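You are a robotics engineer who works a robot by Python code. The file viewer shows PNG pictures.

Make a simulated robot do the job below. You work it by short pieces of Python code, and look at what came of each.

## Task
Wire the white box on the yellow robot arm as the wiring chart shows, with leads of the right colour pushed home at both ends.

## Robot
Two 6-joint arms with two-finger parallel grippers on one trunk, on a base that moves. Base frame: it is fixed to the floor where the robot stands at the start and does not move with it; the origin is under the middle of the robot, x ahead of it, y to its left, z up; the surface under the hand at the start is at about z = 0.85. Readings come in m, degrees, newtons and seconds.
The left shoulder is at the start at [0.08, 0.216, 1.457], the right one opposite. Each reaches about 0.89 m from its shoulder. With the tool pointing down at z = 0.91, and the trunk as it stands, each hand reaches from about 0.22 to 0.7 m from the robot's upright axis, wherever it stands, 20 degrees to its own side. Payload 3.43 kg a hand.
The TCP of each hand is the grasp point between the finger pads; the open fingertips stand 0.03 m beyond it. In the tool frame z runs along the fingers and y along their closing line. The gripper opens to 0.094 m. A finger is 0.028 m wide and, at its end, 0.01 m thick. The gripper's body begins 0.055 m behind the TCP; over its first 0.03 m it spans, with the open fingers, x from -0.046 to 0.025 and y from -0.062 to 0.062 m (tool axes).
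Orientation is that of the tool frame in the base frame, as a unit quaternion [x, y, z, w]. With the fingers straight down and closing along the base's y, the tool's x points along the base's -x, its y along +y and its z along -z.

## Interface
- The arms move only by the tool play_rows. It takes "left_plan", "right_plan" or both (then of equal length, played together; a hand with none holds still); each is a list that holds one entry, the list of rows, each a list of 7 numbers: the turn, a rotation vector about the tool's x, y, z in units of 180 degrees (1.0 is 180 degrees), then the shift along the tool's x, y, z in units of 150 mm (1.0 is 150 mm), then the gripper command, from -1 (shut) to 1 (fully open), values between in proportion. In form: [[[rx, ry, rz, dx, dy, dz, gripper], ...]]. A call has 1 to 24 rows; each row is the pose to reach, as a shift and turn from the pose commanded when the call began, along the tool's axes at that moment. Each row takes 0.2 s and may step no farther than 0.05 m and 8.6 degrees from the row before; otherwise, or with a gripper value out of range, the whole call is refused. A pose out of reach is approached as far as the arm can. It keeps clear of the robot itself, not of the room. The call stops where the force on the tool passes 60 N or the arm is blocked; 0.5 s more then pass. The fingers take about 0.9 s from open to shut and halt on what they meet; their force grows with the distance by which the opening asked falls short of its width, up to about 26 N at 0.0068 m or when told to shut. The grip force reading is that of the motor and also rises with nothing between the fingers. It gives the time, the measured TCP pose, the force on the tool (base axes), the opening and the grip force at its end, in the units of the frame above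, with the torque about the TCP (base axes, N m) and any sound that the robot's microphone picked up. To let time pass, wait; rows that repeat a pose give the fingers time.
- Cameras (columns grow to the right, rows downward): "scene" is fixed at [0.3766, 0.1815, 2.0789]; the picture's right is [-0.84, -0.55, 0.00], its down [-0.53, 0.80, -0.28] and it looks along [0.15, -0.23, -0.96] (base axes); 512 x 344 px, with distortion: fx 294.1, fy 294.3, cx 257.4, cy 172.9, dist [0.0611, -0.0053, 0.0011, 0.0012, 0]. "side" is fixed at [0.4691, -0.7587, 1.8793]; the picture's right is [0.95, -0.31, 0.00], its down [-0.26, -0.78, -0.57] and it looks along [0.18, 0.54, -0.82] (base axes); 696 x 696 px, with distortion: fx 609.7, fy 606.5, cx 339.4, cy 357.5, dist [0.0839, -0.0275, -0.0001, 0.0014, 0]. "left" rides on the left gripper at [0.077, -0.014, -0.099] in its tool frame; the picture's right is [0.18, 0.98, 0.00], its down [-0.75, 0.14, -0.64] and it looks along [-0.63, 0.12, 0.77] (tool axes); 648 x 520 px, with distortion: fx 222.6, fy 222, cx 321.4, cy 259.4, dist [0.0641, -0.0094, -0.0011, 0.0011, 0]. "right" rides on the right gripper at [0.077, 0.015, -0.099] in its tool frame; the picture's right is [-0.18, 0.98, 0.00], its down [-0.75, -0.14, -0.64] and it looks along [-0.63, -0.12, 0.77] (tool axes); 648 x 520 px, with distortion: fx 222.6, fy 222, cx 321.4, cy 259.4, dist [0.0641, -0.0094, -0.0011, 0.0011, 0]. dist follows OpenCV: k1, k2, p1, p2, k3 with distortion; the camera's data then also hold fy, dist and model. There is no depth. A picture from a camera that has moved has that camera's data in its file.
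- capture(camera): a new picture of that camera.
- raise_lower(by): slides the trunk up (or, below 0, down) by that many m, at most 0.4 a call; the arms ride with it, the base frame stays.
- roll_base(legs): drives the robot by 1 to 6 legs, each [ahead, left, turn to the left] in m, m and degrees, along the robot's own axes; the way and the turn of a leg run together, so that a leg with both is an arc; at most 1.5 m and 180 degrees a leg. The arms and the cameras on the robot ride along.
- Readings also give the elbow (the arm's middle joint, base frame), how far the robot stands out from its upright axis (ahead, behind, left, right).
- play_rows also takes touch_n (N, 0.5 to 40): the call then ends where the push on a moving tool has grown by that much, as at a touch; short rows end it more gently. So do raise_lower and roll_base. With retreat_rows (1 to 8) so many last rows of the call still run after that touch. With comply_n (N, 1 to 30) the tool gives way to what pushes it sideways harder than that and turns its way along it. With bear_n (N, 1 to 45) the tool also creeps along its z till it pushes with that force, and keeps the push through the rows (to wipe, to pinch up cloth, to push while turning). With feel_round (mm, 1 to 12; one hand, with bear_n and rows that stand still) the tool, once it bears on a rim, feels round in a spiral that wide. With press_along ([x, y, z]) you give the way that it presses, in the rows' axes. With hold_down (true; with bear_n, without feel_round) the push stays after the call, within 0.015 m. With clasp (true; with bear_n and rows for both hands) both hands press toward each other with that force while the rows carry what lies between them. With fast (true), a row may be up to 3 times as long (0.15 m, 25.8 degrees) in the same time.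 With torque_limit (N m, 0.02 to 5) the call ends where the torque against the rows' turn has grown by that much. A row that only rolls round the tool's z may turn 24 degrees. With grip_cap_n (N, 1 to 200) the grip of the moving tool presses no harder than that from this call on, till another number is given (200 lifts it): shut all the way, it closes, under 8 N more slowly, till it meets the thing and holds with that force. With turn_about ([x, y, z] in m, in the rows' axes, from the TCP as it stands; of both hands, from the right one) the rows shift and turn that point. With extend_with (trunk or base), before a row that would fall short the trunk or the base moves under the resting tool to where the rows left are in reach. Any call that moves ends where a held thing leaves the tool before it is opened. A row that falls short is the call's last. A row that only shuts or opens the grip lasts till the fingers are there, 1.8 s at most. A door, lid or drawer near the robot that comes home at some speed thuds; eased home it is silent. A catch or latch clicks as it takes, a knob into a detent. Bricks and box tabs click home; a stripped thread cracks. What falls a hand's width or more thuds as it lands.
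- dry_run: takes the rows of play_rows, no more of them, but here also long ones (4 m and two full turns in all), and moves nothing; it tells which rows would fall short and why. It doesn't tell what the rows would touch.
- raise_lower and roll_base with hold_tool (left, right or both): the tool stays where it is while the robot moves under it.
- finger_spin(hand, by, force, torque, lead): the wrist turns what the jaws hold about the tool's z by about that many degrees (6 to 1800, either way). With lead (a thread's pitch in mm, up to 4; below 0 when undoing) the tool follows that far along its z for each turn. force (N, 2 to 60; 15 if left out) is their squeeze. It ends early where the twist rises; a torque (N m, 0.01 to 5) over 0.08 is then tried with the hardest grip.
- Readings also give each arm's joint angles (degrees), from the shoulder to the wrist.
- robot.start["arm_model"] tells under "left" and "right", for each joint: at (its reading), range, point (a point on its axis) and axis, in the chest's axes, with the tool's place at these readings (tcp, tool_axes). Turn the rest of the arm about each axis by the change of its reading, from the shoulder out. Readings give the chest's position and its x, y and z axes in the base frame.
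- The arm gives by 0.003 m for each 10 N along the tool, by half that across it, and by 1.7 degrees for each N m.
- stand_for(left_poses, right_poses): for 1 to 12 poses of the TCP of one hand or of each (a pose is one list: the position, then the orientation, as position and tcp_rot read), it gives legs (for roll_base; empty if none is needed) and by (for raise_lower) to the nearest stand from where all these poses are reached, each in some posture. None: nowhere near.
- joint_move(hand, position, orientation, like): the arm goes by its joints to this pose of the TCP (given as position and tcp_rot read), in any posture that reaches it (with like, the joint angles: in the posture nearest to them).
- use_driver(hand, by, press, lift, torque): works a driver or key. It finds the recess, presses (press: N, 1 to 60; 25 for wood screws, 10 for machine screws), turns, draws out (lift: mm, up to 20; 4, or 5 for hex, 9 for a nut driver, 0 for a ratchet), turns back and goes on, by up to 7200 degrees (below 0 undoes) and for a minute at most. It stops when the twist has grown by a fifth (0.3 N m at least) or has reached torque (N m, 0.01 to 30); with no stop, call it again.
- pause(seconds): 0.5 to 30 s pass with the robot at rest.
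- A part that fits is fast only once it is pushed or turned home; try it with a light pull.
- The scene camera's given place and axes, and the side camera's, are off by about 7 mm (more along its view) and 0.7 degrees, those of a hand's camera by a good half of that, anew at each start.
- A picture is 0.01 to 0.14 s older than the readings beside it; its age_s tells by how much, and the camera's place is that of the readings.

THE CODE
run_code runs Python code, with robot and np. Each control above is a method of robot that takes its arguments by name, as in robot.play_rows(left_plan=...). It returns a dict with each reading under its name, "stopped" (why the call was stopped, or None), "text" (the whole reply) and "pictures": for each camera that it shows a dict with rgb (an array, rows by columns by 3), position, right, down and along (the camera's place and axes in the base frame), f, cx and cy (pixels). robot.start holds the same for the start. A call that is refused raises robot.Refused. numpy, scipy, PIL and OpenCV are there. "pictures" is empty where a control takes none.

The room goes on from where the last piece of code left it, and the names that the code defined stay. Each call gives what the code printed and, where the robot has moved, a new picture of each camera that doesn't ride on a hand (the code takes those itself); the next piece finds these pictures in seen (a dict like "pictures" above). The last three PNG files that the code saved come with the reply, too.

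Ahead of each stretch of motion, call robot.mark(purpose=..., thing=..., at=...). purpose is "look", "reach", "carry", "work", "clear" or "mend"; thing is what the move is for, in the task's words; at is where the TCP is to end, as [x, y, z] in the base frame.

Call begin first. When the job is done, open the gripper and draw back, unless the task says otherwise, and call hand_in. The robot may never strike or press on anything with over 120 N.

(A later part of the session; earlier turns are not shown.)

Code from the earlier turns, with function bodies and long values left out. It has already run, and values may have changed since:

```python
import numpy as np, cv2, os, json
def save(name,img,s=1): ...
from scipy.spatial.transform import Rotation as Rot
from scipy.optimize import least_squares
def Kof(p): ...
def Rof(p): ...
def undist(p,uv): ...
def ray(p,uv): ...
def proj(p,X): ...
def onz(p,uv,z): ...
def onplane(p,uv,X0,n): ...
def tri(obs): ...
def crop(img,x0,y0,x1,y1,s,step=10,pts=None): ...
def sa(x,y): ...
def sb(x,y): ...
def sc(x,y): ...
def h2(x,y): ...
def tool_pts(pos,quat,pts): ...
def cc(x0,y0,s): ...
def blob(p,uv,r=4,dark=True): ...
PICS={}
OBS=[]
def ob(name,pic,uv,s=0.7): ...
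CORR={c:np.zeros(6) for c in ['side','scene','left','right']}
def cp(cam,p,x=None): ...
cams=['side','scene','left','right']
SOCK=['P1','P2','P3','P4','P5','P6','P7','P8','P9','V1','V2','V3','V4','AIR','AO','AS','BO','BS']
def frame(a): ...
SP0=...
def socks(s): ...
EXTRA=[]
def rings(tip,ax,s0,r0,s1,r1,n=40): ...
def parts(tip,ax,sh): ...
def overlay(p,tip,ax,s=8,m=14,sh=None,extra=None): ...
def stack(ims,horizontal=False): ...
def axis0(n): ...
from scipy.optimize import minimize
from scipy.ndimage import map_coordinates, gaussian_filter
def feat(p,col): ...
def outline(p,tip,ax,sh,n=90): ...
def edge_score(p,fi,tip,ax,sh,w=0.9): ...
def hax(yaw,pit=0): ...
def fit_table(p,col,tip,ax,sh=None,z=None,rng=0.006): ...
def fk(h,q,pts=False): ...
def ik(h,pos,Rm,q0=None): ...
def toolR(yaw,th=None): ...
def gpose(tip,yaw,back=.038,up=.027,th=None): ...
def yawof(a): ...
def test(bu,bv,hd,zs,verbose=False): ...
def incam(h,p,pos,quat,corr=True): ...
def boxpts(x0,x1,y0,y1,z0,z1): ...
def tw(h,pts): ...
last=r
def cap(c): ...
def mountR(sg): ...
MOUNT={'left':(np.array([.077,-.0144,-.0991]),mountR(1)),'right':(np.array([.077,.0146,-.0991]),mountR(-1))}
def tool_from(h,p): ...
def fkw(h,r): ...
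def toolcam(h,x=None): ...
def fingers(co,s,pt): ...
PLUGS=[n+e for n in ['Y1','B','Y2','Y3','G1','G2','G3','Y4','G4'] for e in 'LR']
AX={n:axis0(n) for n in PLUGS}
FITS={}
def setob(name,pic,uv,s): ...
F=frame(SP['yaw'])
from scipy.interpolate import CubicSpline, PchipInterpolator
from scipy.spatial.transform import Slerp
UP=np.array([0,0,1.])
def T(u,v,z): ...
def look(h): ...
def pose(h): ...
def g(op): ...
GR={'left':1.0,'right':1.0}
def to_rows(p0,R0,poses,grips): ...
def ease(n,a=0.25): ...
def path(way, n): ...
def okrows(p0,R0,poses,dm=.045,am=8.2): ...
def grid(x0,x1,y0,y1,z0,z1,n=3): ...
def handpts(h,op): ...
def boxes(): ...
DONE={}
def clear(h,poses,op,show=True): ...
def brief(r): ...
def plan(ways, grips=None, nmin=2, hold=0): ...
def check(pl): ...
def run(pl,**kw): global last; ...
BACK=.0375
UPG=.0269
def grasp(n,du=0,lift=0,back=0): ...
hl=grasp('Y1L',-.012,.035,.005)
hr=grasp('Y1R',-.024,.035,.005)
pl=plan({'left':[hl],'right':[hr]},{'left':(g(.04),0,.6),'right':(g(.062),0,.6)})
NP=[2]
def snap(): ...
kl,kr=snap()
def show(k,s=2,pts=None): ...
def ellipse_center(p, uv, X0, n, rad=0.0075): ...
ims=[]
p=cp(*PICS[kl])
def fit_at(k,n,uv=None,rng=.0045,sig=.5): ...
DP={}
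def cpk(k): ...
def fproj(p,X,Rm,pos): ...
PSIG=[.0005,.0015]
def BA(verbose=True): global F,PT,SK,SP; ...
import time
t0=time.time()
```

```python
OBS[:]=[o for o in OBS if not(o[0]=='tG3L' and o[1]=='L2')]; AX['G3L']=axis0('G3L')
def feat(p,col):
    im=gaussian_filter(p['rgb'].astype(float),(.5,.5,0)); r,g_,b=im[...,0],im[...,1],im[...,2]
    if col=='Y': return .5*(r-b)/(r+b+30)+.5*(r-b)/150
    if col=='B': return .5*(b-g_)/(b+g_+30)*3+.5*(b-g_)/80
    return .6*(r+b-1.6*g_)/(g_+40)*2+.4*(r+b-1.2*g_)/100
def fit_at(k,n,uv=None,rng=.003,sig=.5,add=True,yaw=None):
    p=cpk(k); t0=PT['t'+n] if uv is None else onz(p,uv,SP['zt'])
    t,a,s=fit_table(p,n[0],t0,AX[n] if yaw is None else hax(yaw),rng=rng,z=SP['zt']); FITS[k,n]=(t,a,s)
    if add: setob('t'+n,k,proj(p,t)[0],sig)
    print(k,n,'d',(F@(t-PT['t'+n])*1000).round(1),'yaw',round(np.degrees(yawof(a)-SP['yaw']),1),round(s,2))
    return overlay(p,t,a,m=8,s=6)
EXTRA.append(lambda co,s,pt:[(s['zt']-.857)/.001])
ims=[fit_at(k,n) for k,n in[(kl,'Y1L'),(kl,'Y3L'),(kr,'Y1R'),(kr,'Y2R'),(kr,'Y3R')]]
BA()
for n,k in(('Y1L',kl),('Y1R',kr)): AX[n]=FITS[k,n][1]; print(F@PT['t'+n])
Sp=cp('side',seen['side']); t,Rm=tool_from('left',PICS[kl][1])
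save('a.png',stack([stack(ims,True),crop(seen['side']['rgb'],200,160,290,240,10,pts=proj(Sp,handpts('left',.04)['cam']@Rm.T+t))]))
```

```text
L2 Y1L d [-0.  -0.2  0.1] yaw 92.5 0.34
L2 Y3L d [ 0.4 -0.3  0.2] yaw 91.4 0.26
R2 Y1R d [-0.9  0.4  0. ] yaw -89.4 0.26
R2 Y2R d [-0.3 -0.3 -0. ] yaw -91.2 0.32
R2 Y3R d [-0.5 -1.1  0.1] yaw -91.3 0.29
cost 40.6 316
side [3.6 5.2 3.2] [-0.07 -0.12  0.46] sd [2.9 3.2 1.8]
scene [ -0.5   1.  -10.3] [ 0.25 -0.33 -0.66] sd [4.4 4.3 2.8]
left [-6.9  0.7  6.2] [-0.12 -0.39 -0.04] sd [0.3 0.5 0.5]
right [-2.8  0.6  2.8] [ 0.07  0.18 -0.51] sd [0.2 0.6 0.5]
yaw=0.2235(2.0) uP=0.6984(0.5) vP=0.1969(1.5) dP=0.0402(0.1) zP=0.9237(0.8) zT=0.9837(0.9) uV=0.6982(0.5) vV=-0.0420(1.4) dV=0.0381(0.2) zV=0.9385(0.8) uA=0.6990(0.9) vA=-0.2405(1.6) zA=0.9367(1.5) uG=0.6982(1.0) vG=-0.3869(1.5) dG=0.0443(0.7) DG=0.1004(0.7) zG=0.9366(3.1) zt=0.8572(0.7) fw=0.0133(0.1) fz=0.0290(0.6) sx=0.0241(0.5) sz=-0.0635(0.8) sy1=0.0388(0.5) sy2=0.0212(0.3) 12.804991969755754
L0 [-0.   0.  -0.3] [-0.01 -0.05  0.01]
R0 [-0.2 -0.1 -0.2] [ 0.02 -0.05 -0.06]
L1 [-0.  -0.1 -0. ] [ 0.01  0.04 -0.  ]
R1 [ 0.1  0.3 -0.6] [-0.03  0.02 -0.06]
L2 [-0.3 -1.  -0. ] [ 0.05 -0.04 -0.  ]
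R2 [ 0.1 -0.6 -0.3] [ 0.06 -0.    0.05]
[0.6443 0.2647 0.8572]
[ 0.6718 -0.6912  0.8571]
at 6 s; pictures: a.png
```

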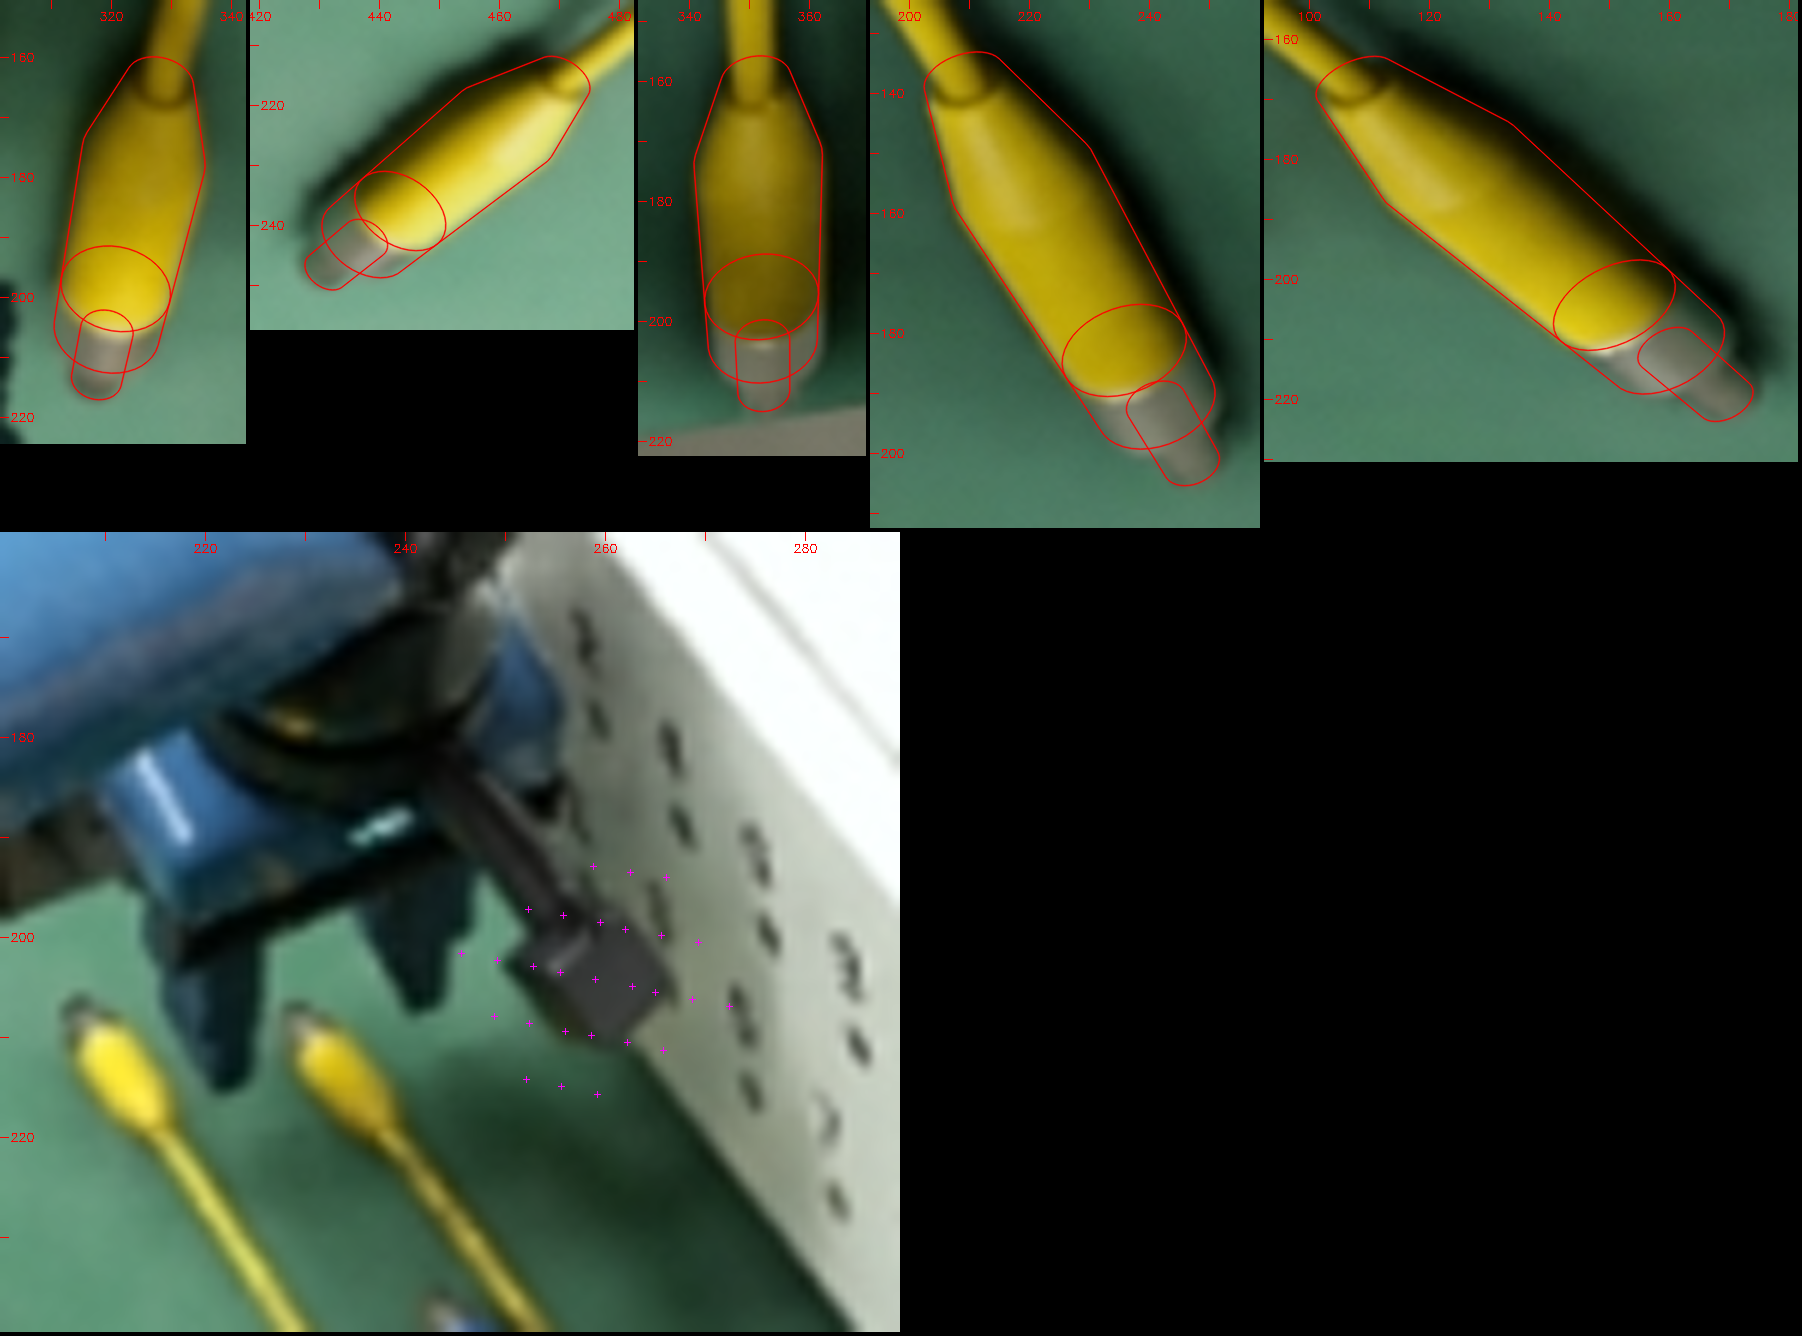

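```python
def pose(h):
    p=look(h); t,Rm=tool_from(h,p)
    ks=[k for k in PICS if k[0]==h[0].upper()]; k=ks[-1]
    if k in DP and np.allclose(PICS[k][1]['position'],p['position'],atol=1e-5):
        a=cp(h,p); b=cpk(k); dR=Rof(b)@Rof(a).T
        return b['position']+dR@(t-a['position']),dR@Rm
    return t,Rm
AX['Y1L']=hax(SP['yaw']+np.radians(91.8)); AX['Y1R']=hax(SP['yaw']+np.radians(-88.7))
gl=grasp('Y1L',-.004); gr=grasp('Y1R',-.012)
pl=plan({'left':[grasp('Y1L',-.004,.012),gl],'right':[grasp('Y1R',-.012,.012),gr]},{'left':(g(.034),0,.3),'right':(g(.050),0,.3)},nmin=6); m=check(pl)
if m>.003:
    robot.mark(purpose='reach',thing='yellow lead',at=list(gl[0])); run(pl)
    kl,kr=snap()
    for h,k,tg in(('left',kl,gl),('right',kr,gr)):
        t,Rm=tool_from(h,PICS[k][1]); print(h,F@(t-tg[0])*1000,F@(np.array(last[h+'_position'])-tg[0])*1000,np.degrees(Rot.from_matrix(tg[1].T@Rm).as_rotvec()))
    save('a.png',stack([overlay(cpk(kl),PT['tY1L'],AX['Y1L'],m=45,s=6),overlay(cpk(kr),PT['tY1R'],AX['Y1R'],m=45,s=6)],True))
```

```text
left clear [(('body', 'box'), 8, 3), (('cam', 'box'), 14, 3), (('finger', 'box'), 23, 3), (('cam', 'valves'), 106, 0)]
right clear [(('cam', 'grips'), 4, 3), (('body', 'jaws'), 16, 5), (('body', 'grips'), 19, 4), (('cam', 'jaws'), 25, 2)]
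rows 6 dry: every row is in reach
t 7.7 stopped None 
 ('left', [0.6413, 0.229, 0.8833], 'F(uvz)', [-0.5, -0.3, 0.1], 'M', [-0.03, 0.03, 0.0], 'open', 0.0339, 0.1) 
 ('right', [0.6577, -0.6549, 0.8855], 'F(uvz)', [0.6, -0.5, -0.6], 'M', [-0.02, -0.03, 0.02], 'open', 0.0503, 0.1)
  > left joints allow a turn about the tool's z of: [250.0, -90.0]
  > right joints allow a turn about the tool's z of: [90.0, -250.0]
left [-2.1     0.9556 -0.6329] [-0.2208  1.7348 -0.8269] [-0.0222  0.008  -0.5875]
right [-1.3598 -1.2014  0.0451] [-1.2011 -1.1276  1.4584] [0.0092 0.0252 0.2951]
at 8 s; pictures: scene, side, a.png
```

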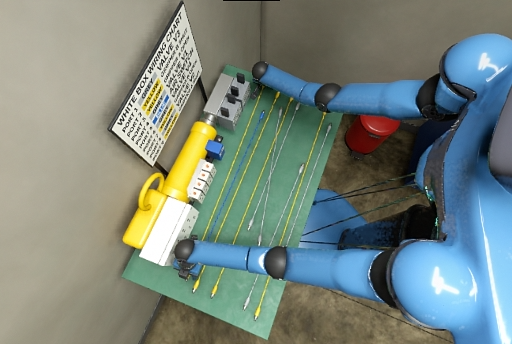

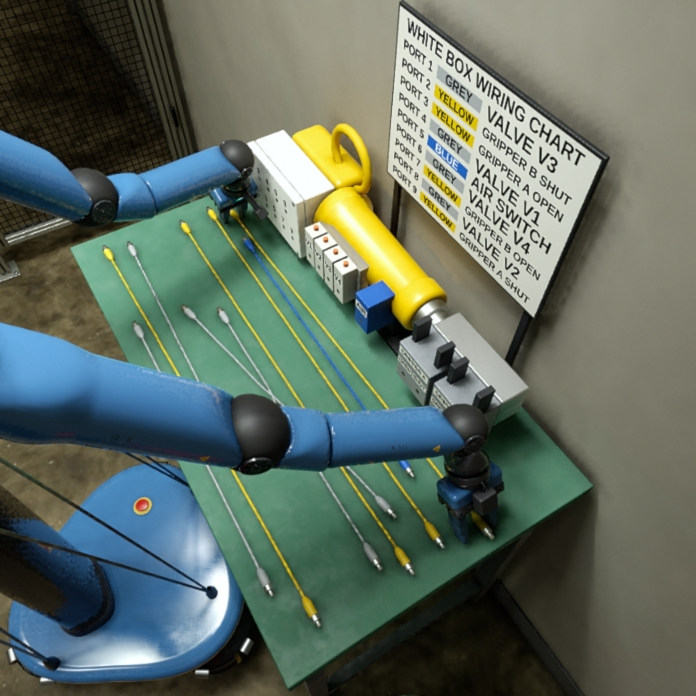

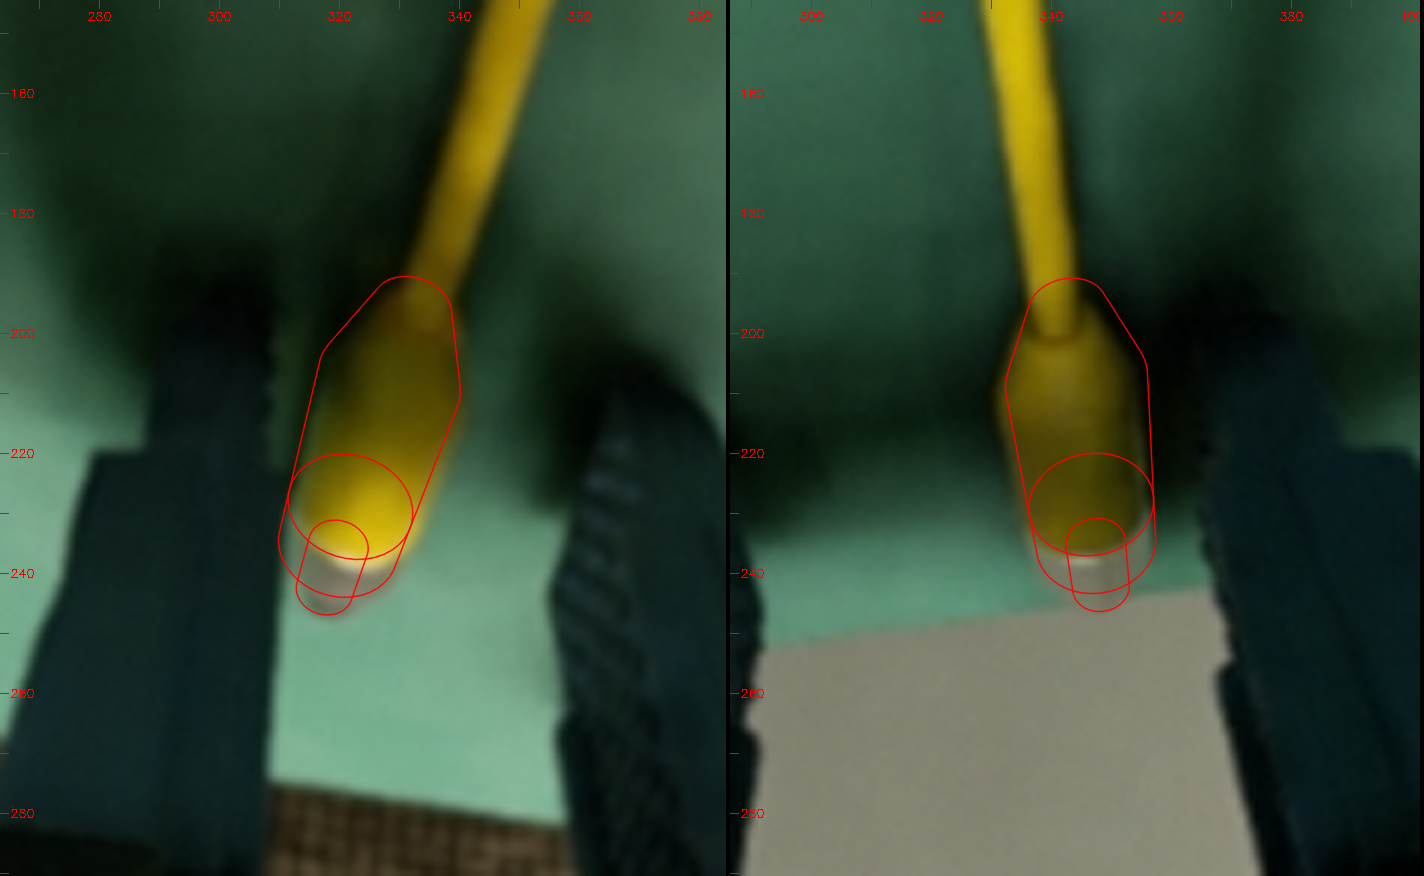

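```python
HOLD={}
def inhand_before(h,k,n):
    im=fit_at(k,n,add=False); t,a,s=FITS[k,n]; p=cpk(k); tc=toolcam(h); M=Rof(tc)@Rof(p).T
    tt=tc['position']+M@(t-p['position']); aa=M@a
    print(h,'tip in tool',tt,'axis',aa,'ahead,below',(toolR(0)@tt)[[0,2]],'pitch',np.degrees(np.arcsin((toolR(0)@aa)[2])))
    tt[1]=0; aa[1]=0; HOLD[h]=(tt,aa/np.linalg.norm(aa),n[0]); return im
ims=[inhand_before('left',kl,'Y1L'),inhand_before('right',kr,'Y1R')]
def still(gv,n=1): return [[[0,0,0,0,0,0,gv]]*n]
last=robot.play_rows(left_plan=still(-1),right_plan=still(-1)); GR.update(left=-1,right=-1); brief(last)
def bright(im,gm=.65): return (np.clip((im/255.)**gm,0,1)*255).astype(np.uint8)
def heldview(h,p=None,m=30,s=6,extra=None):
    tc=toolcam(h); tc['rgb']=bright((p or look(h))['rgb']); return overlay(tc,HOLD[h][0],HOLD[h][1],m=m,s=s,extra=extra)
save('a.png',stack([stack(ims,True),stack([heldview('left'),heldview('right')],True)]))
```

```text
L3 Y1L d [-1.1  0.2 -0. ] yaw 92.1 0.24
left tip in tool [-0.024  -0.0052  0.0381] axis [-0.9272 -0.0042  0.3745] ahead,below [ 0.0366 -0.0263] pitch 0.008114663680450178
R3 Y1R d [-1.   0.3  0.1] yaw -88.5 0.2
right tip in tool [-0.0235  0.0125  0.0385] axis [-0.9273  0.0081  0.3742] ahead,below [ 0.0362 -0.0269] pitch 0.0246015901538538
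t 8.6 stopped None 
 ('left', [0.6418, 0.229, 0.8831], 'F(uvz)', [0.7, 0.4, 0.9], 'M', [0.01, 0.02, -0.01], 'open', 0.0133, 26.3) 
 ('right', [0.6576, -0.6552, 0.8856], 'F(uvz)', [0.7, 0.1, 1.3], 'M', [0.0, -0.03, 0.0], 'open', 0.0129, 25.5)
  > left joints allow a turn about the tool's z of: [250.0, -90.0]
  > right joints allow a turn about the tool's z of: [90.0, -250.0]
at 9 s; pictures: scene, side, a.png
```

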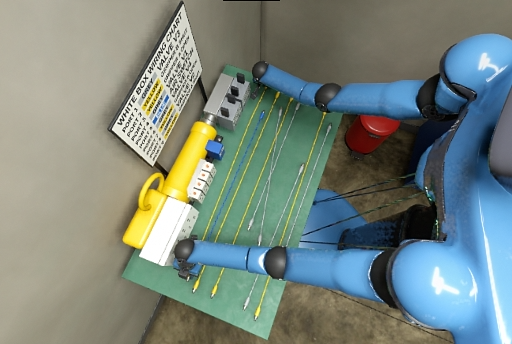

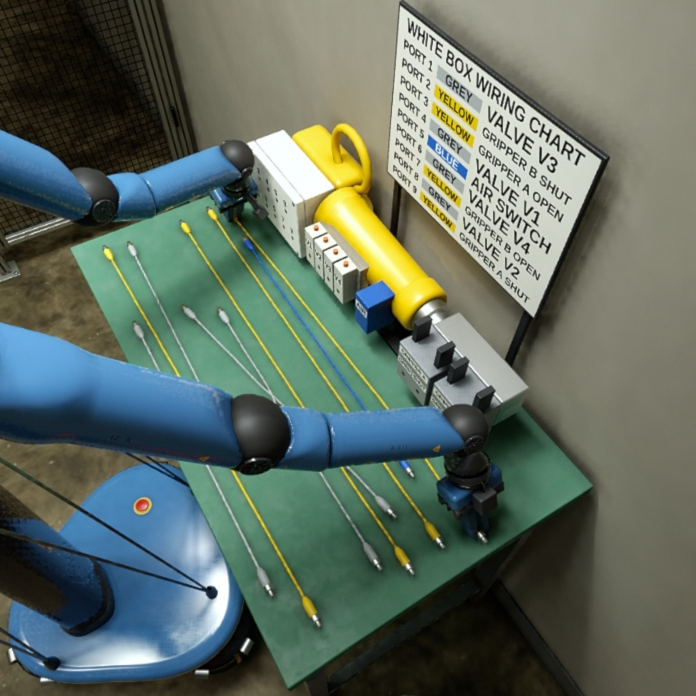

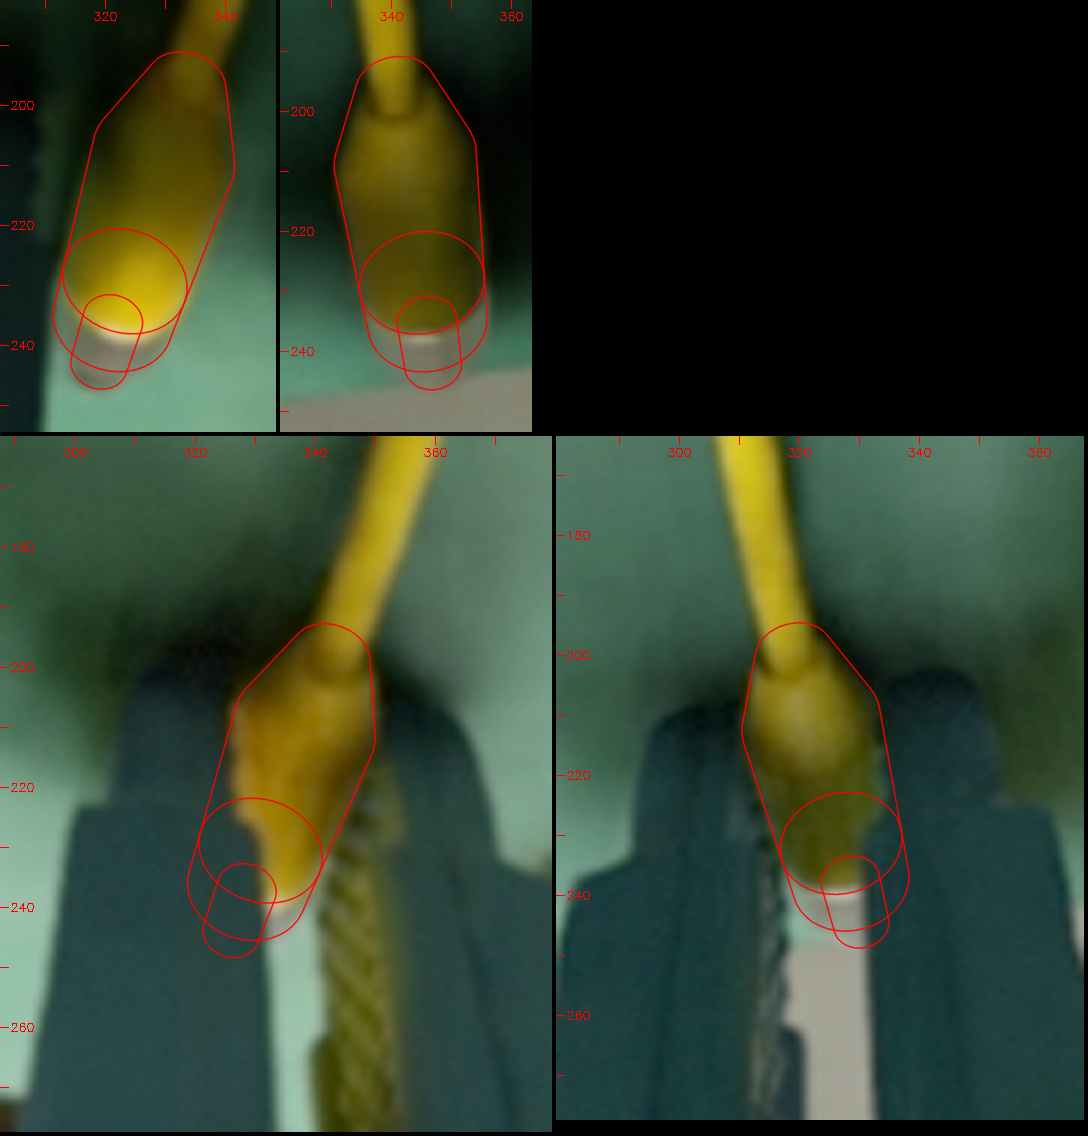

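```python
def sockpose(h,n,gap,dv=0,dz=0):
    tt,aa,_=HOLD[h]; A=np.array([aa,[0,1,0],np.cross(aa,[0,1,0])]).T; Rm=F.T@A.T
    return SK[n]-F[0]*gap+F[1]*dv+UP*dz-Rm@tt,Rm
def wp(u,v,z,yawdeg,th=None): return T(u,v,z),toolR(SP['yaw']+np.radians(yawdeg),th)
sl=sockpose('left','P9',.024); sr=sockpose('right','AS',.024)
pl=plan({'left':[wp(.628,.21,.92,84),wp(.595,.10,.955,30),sl],'right':[wp(.638,-.64,.922,-82),wp(.595,-.51,.965,-30),sr]},nmin=16); m=check(pl)
if m>.002:
    robot.mark(purpose='carry',thing='yellow lead',at=list(sl[0])); run(pl)
    kl,kr=snap()
    for h,k,tg in(('left',kl,sl),('right',kr,sr)):
        t,Rm=tool_from(h,PICS[k][1]); print(h,F@(t-tg[0])*1000,F@(np.array(last[h+'_position'])-tg[0])*1000,np.degrees(Rot.from_matrix(tg[1].T@Rm).as_rotvec()))
    def show(k,s=2):
        p=cpk(k); X=np.array(list(SK.values())+[PT['t'+n] for n in PLUGS]); ok=((X-p['position'])@p['along'])>.02
        return crop(bright(p['rgb'],.8),0,0,648,340,s,20,pts=proj(p,X[ok]))
    save('a.png',stack([show(kl),show(kr)])); save('b.png',stack([heldview('left',m=45),heldview('right',m=45)],True))
```

```text
left clear [(('body', 'box'), 13, 0), (('cam', 'box'), 21, 0), (('finger', 'box'), 36, 15), (('finger', 'valves'), 55, 15)]
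right clear [(('cam', 'grips'), 12, 0), (('body', 'grips'), 20, 1), (('body', 'jaws'), 22, 0), (('cam', 'jaws'), 34, 0)]
rows 16 dry: every row is in reach
t 12.3 stopped None 
 ('left', [0.6374, 0.0373, 0.9496], 'F(uvz)', [0.3, -0.8, -0.9], 'M', [0.0, 0.0, 0.0], 'open', 0.0133, 25.8) 
 ('right', [0.6389, -0.4308, 0.9646], 'F(uvz)', [-0.5, 0.2, 0.0], 'M', [-0.01, -0.01, -0.02], 'open', 0.0129, 26.4)
  > left joints allow a turn about the tool's z of: [170.0, -170.0]
  > right joints allow a turn about the tool's z of: [170.0, -160.0]
left [-0.2358 -0.0835  1.184 ] [-0.4489  1.0941 -0.3973] [ 0.3502 -0.      0.1651]
right [0.3374 0.2198 0.1213] [0.9782 0.4419 1.1182] [ 0.1307 -0.071  -0.2486]
at 12 s; pictures: scene, side, a.png, b.png
```

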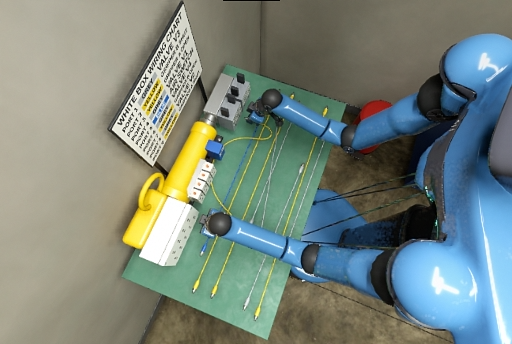

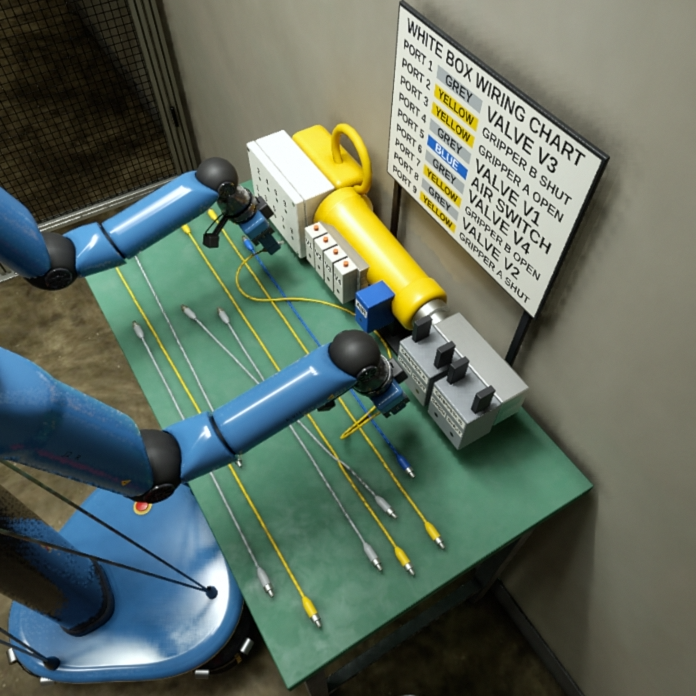

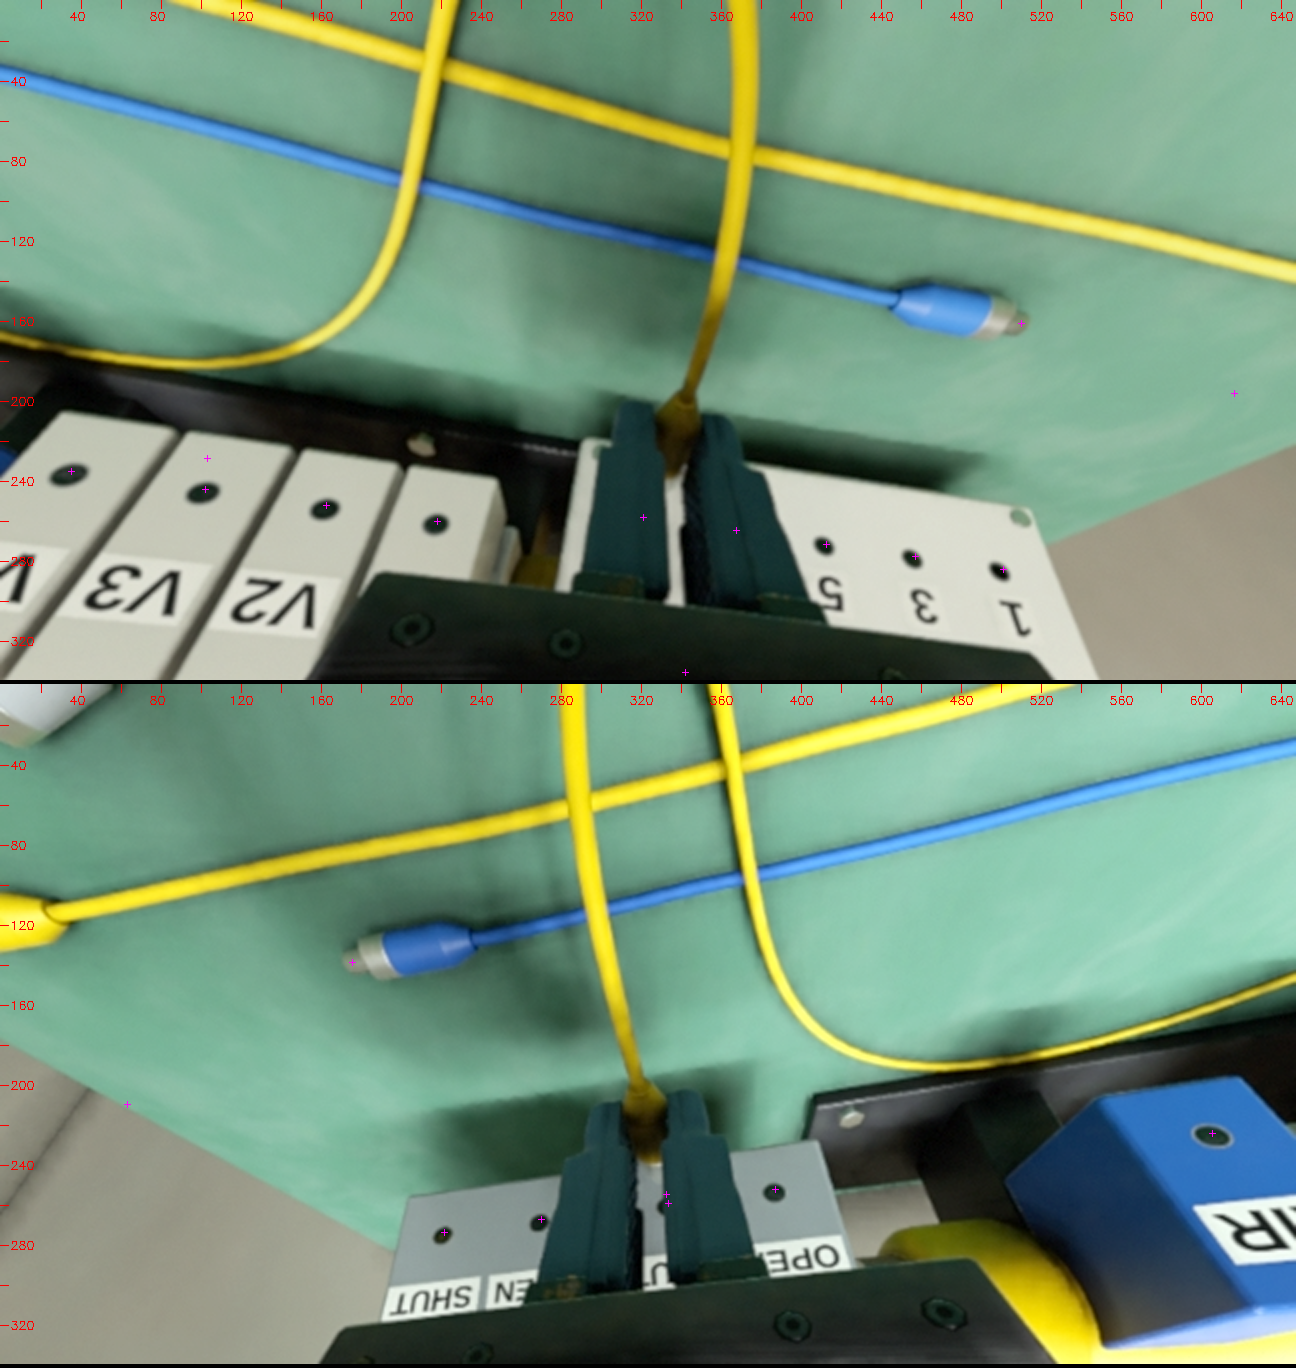

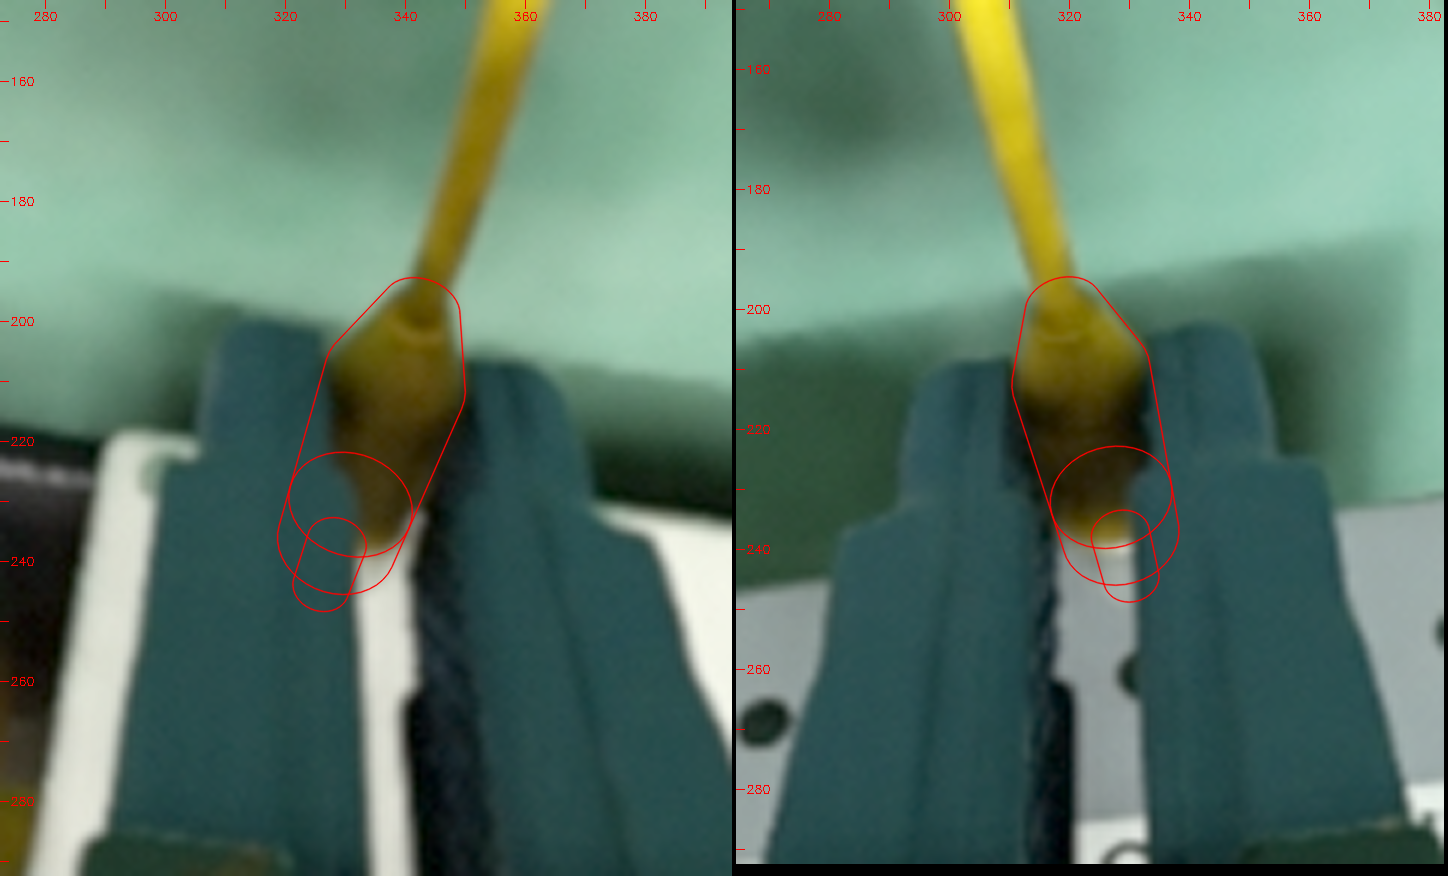

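```python
def sock_obs(k,ns,sig=.35):
    p=cpk(k); ims=[]
    for n in ns:
        c0=proj(p,SK[n])[0]; c,rr_,v=ellipse_center(p,c0,SK[n],F[0]); 
        d=F@(onplane(p,c,SK[n],F[0])-SK[n])*1000
        print(k,n,'dv,dz',d[1:].round(1),'r',round(rr_,1)); setob(n,k,c,sig); ims.append(np.ascontiguousarray(v[::2,::2]))
    return stack(ims,True)
ims=[sock_obs(kl,['V4','V3','V2','V1','P5','P3','P1']),sock_obs(kr,['BS','BO','AO','AIR'])]
BA()
def rectify(p,v0,v1,z0,z1,u=None,res=.0003):
    u=SP['uP'] if u is None else u; vs=np.arange(v0,v1,-res); zs=np.arange(z1,z0,-res)
    X=np.stack(np.broadcast_arrays(u,vs[None,:],zs[:,None]),2).reshape(-1,3)@F; q=proj(p,X).astype(np.float32).reshape(len(zs),len(vs),2)
    return cv2.remap(p['rgb'],q[...,0],q[...,1],cv2.INTER_CUBIC)
ims+= [rectify(cpk('S0'),-.35,-.57,.91,1.03),rectify(cpk('S1'),-.35,-.57,.91,1.03),rectify(cpk('S0'),.24,-.28,.89,1.06,res=.0005)]
save('a.png',stack(ims))
```

```text
L4 V4 dv,dz [0.2 1.5] r 4.4
L4 V3 dv,dz [0.1 1.5] r 4.3
L4 V2 dv,dz [0.  1.5] r 4.2
L4 V1 dv,dz [-0.2  1.5] r 4.2
L4 P5 dv,dz [-1.2  1.3] r 4.1
L4 P3 dv,dz [-1.6  1.3] r 4.2
L4 P1 dv,dz [-2.1  1.3] r 4.1
R4 BS dv,dz [-0.7  1.6] r 4.1
R4 BO dv,dz [-0.9  1.6] r 4.0
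R4 AO dv,dz [-0.9  1.7] r 4.2
R4 AIR dv,dz [-0.6  1. ] r 4.2
cost 43.4 350
side [3.  4.6 2.8] [-0.08 -0.09  0.46] sd [2.8 2.9 1.8]
scene [ -0.3   0.8 -10.4] [ 0.25 -0.34 -0.64] sd [4.4 4.3 2.7]
left [-7.   0.8  5.9] [-0.16 -0.38 -0.03] sd [0.3 0.5 0.5]
right [-2.9  0.6  2.5] [ 0.02  0.19 -0.48] sd [0.2 0.6 0.5]
yaw=0.2225(1.5) uP=0.6985(0.5) vP=0.1972(1.2) dP=0.0401(0.1) zP=0.9242(0.7) zT=0.9843(0.9) uV=0.6984(0.5) vV=-0.0415(1.0) dV=0.0381(0.1) zV=0.9393(0.7) uA=0.6990(0.8) vA=-0.2403(1.3) zA=0.9379(1.0) uG=0.6981(0.7) vG=-0.3871(1.1) dG=0.0441(0.4) DG=0.1002(0.5) zG=0.9386(0.9) zt=0.8576(0.7) fw=0.0133(0.1) fz=0.0287(0.6) sx=0.0241(0.5) sz=-0.0638(0.7) sy1=0.0389(0.4) sy2=0.0213(0.3) 12.74959352045662
L0 [-0.2  0.2 -0.3] [-0.03 -0.08  0.  ]
R0 [-0.2 -0.  -0.2] [ 0.02 -0.05 -0.05]
L1 [-0.2  0.1 -0.1] [-0.    0.01 -0.02]
R1 [ 0.1  0.4 -0.7] [-0.04  0.02 -0.04]
L2 [-0.5 -0.9 -0.1] [ 0.06 -0.05 -0.01]
R2 [ 0.1 -0.5 -0.2] [0.05 0.   0.05]
L4 [ 0.3 -0.6 -0.2] [0.04 0.06 0.03]
R4 [ 0.  -0.1  0. ] [ 0.01  0.   -0.01]
at 12 s; pictures: a.png
```

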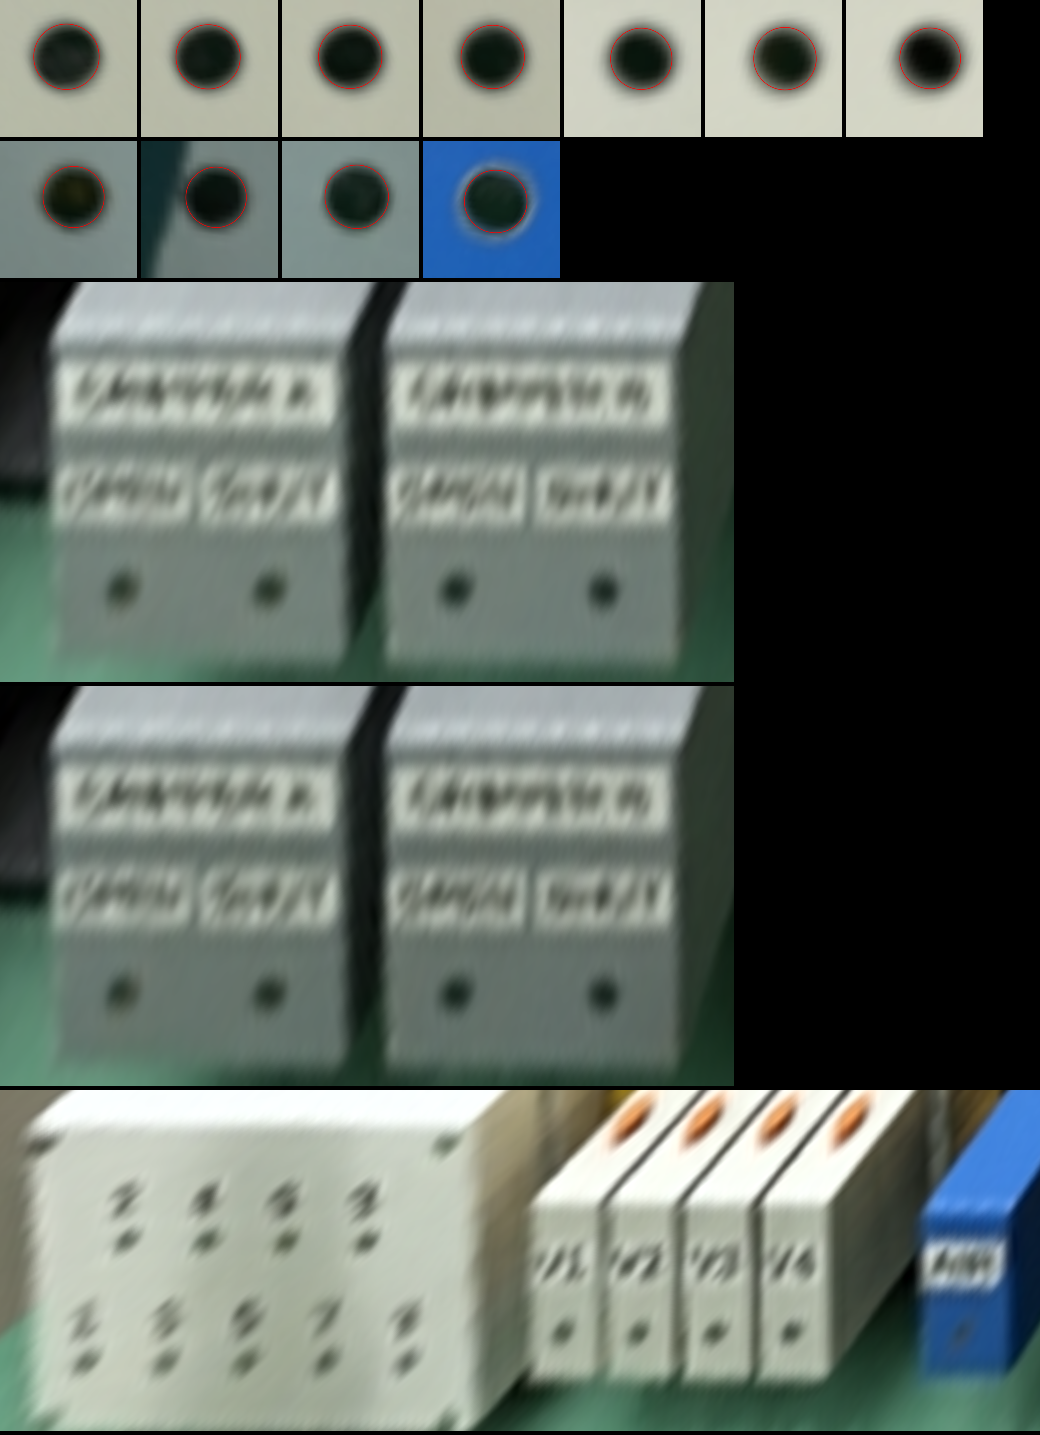

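```python
LOG=[]
def tipnow(h,r=None):
    t,Rm=tool_from(h,look(h)); a=F@(t+Rm@HOLD[h][0])
    r=r or last; b=F@(np.array(r[h+'_position'])+Rm@HOLD[h][0]); return a,b
def report(h,n):
    a,b=tipnow(h); s=F@SK[n]; print(h,n,'tip-socket mm cam',((a-s)*1000).round(1),'read',((b-s)*1000).round(1))
def approach(hs,gaps,**kw):
    out={}
    for h,n in hs.items():
        p0,R0=pose(h); dv,dz=OFF.get(h,(0,0)); ps=[sockpose(h,n,x,dv,dz) for x in gaps]
        out[h+'_plan']=[to_rows(p0,R0,ps,[GR[h]]*len(ps))]
    global last
    last=robot.play_rows(**out,**kw); brief(last)
    for h,n in hs.items(): report(h,n)
OFF={}
robot.mark(purpose='work',thing='yellow lead into port 9',at=list(sockpose('left','P9',-.01)[0]))
approach({'left':'P9'},[.018,.012,.007,.004,.002]+list(np.arange(.001,-.0131,-.001)),touch_n=4)
save('a.png',stack([heldview('left',m=45),crop(robot.capture(camera='side')['pictures']['side']['rgb'],240,190,320,280,8)],True))
```

```text
t 14.3 stopped stopped in row 7 (left hand): the force on the tool changed by as much as was asked; the commanded pose now lies on the row's line, as far along as the tool got 
 ('left', [0.6604, 0.0367, 0.9502], 'F(uvz)', [-0.1, -1.7, 0.7], 'M', [-0.02, -0.02, -0.09], 'open', 0.0133, 26.1) 
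 ('right', [0.6395, -0.4303, 0.9639], 'F(uvz)', [-0.5, 0.4, 0.9], 'M', [-0.01, 0.02, 0.04], 'open', 0.0129, 26.1)
  > left joints allow a turn about the tool's z of: [170.0, -170.0]
  > stopped in row 7 (left hand): the force on the tool changed by as much as was asked; the commanded pose now lies on the row's line, as far along as the tool got
left P9 tip-socket mm cam [-2.6 -0.2  0.1] read [-1.4 -0.  -0.1]
at 14 s; pictures: scene, side, a.png
```

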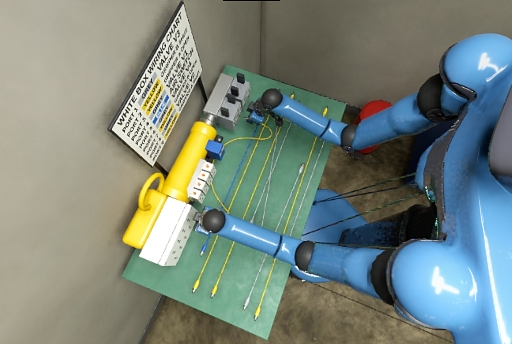

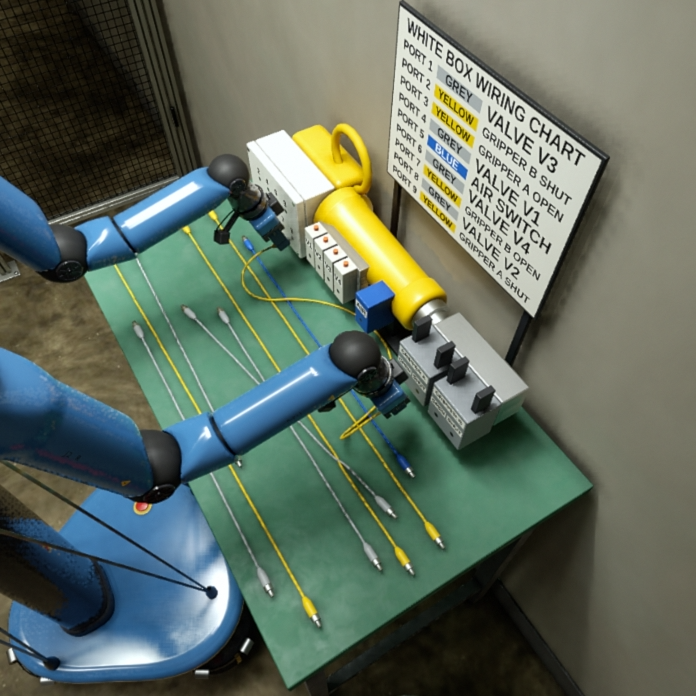

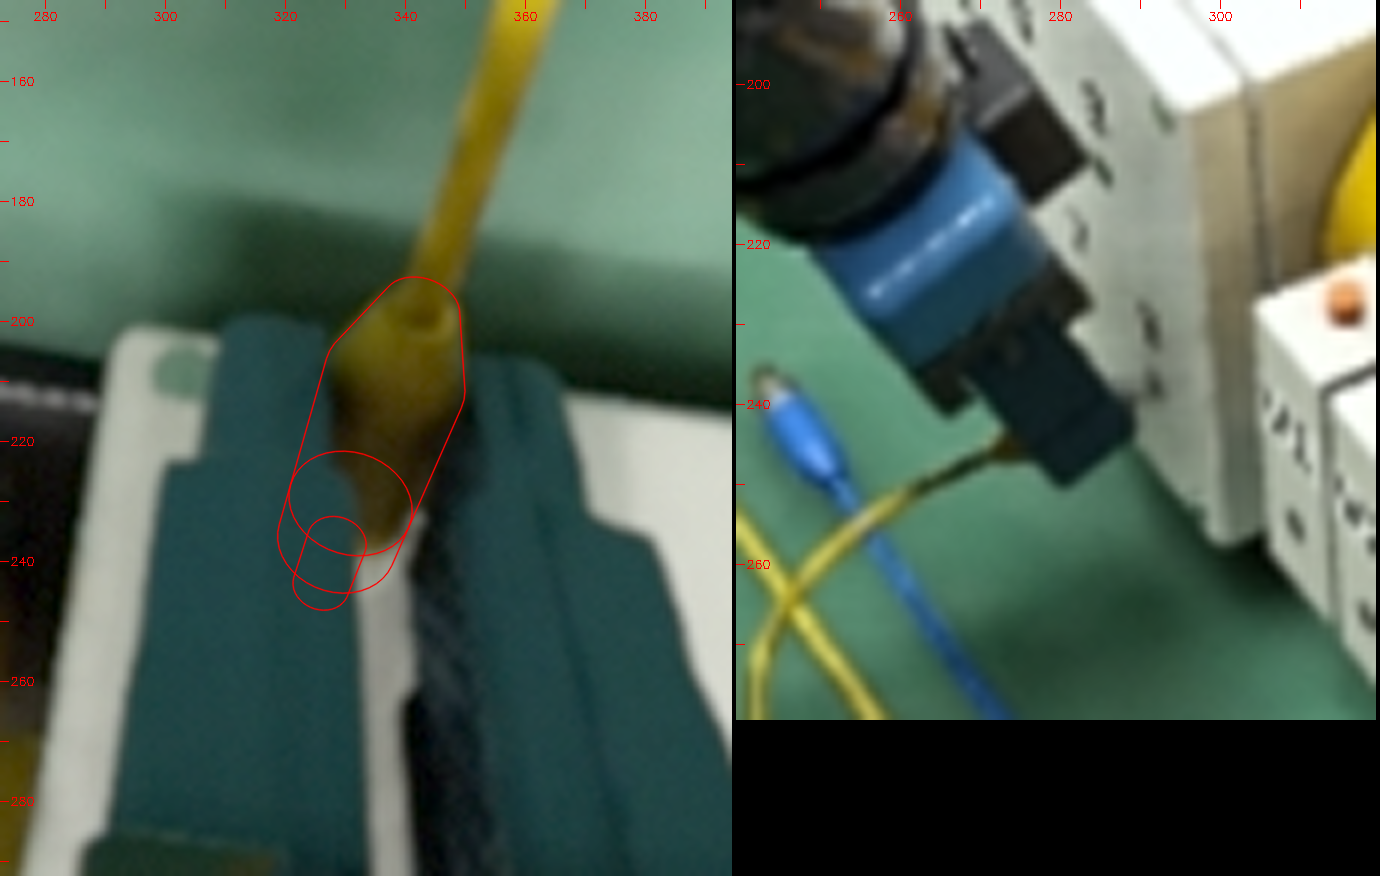

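```python
def push(hs,steps,side={},**kw):
    # steps: depths along the socket's axis from the commanded pose; side: hand -> (dv,dz) taken in the first row
    global last
    out={}
    for h in hs:
        p0,R0=pose(h); dv,dz=side.get(h,(0,0))
        out[h+'_plan']=[to_rows(p0,R0,[(p0+F[0]*d+F[1]*dv+UP*dz,R0) for d in steps],[GR[h]]*len(steps))]
    last=robot.play_rows(**out,**kw); brief(last)
    for h,n in hs.items(): report(h,n)
push({'left':'P9'},np.arange(.0005,.0156,.001),{'left':(-.0008,0)},touch_n=10)
def sidecrop(n,s=8,w=40):
    p=robot.capture(camera='side')['pictures']['side']; u,v=proj(cp('side',p),SK[n])[0].astype(int); return crop(bright(p['rgb'],.8),u-w-10,v-w,u+w-10,v+w,s)
save('a.png',stack([heldview('left',m=45),sidecrop('P9')],True))
```

```text
t 17.3 stopped stopped in row 13 (left hand): the force on the tool changed by as much as was asked; the commanded pose now lies on the row's line, as far along as the tool got 
 ('left', [0.6661, 0.0366, 0.9512], 'F(uvz)', [-1.6, -0.4, 2.3], 'M', [-0.03, -0.03, -0.04], 'open', 0.0133, 25.9) 
 ('right', [0.639, -0.4302, 0.9644], 'F(uvz)', [0.2, -0.5, -0.2], 'M', [0.0, 0.02, 0.0], 'open', 0.0129, 25.9)
  > left joints allow a turn about the tool's z of: [170.0, -170.0]
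  > stopped in row 13 (left hand): the force on the tool changed by as much as was asked; the commanded pose now lies on the row's line, as far along as the tool got
left P9 tip-socket mm cam [ 4.4 -0.6  0.1] read [ 4.1 -0.1  0.5]
at 17 s; pictures: scene, side, a.png
```

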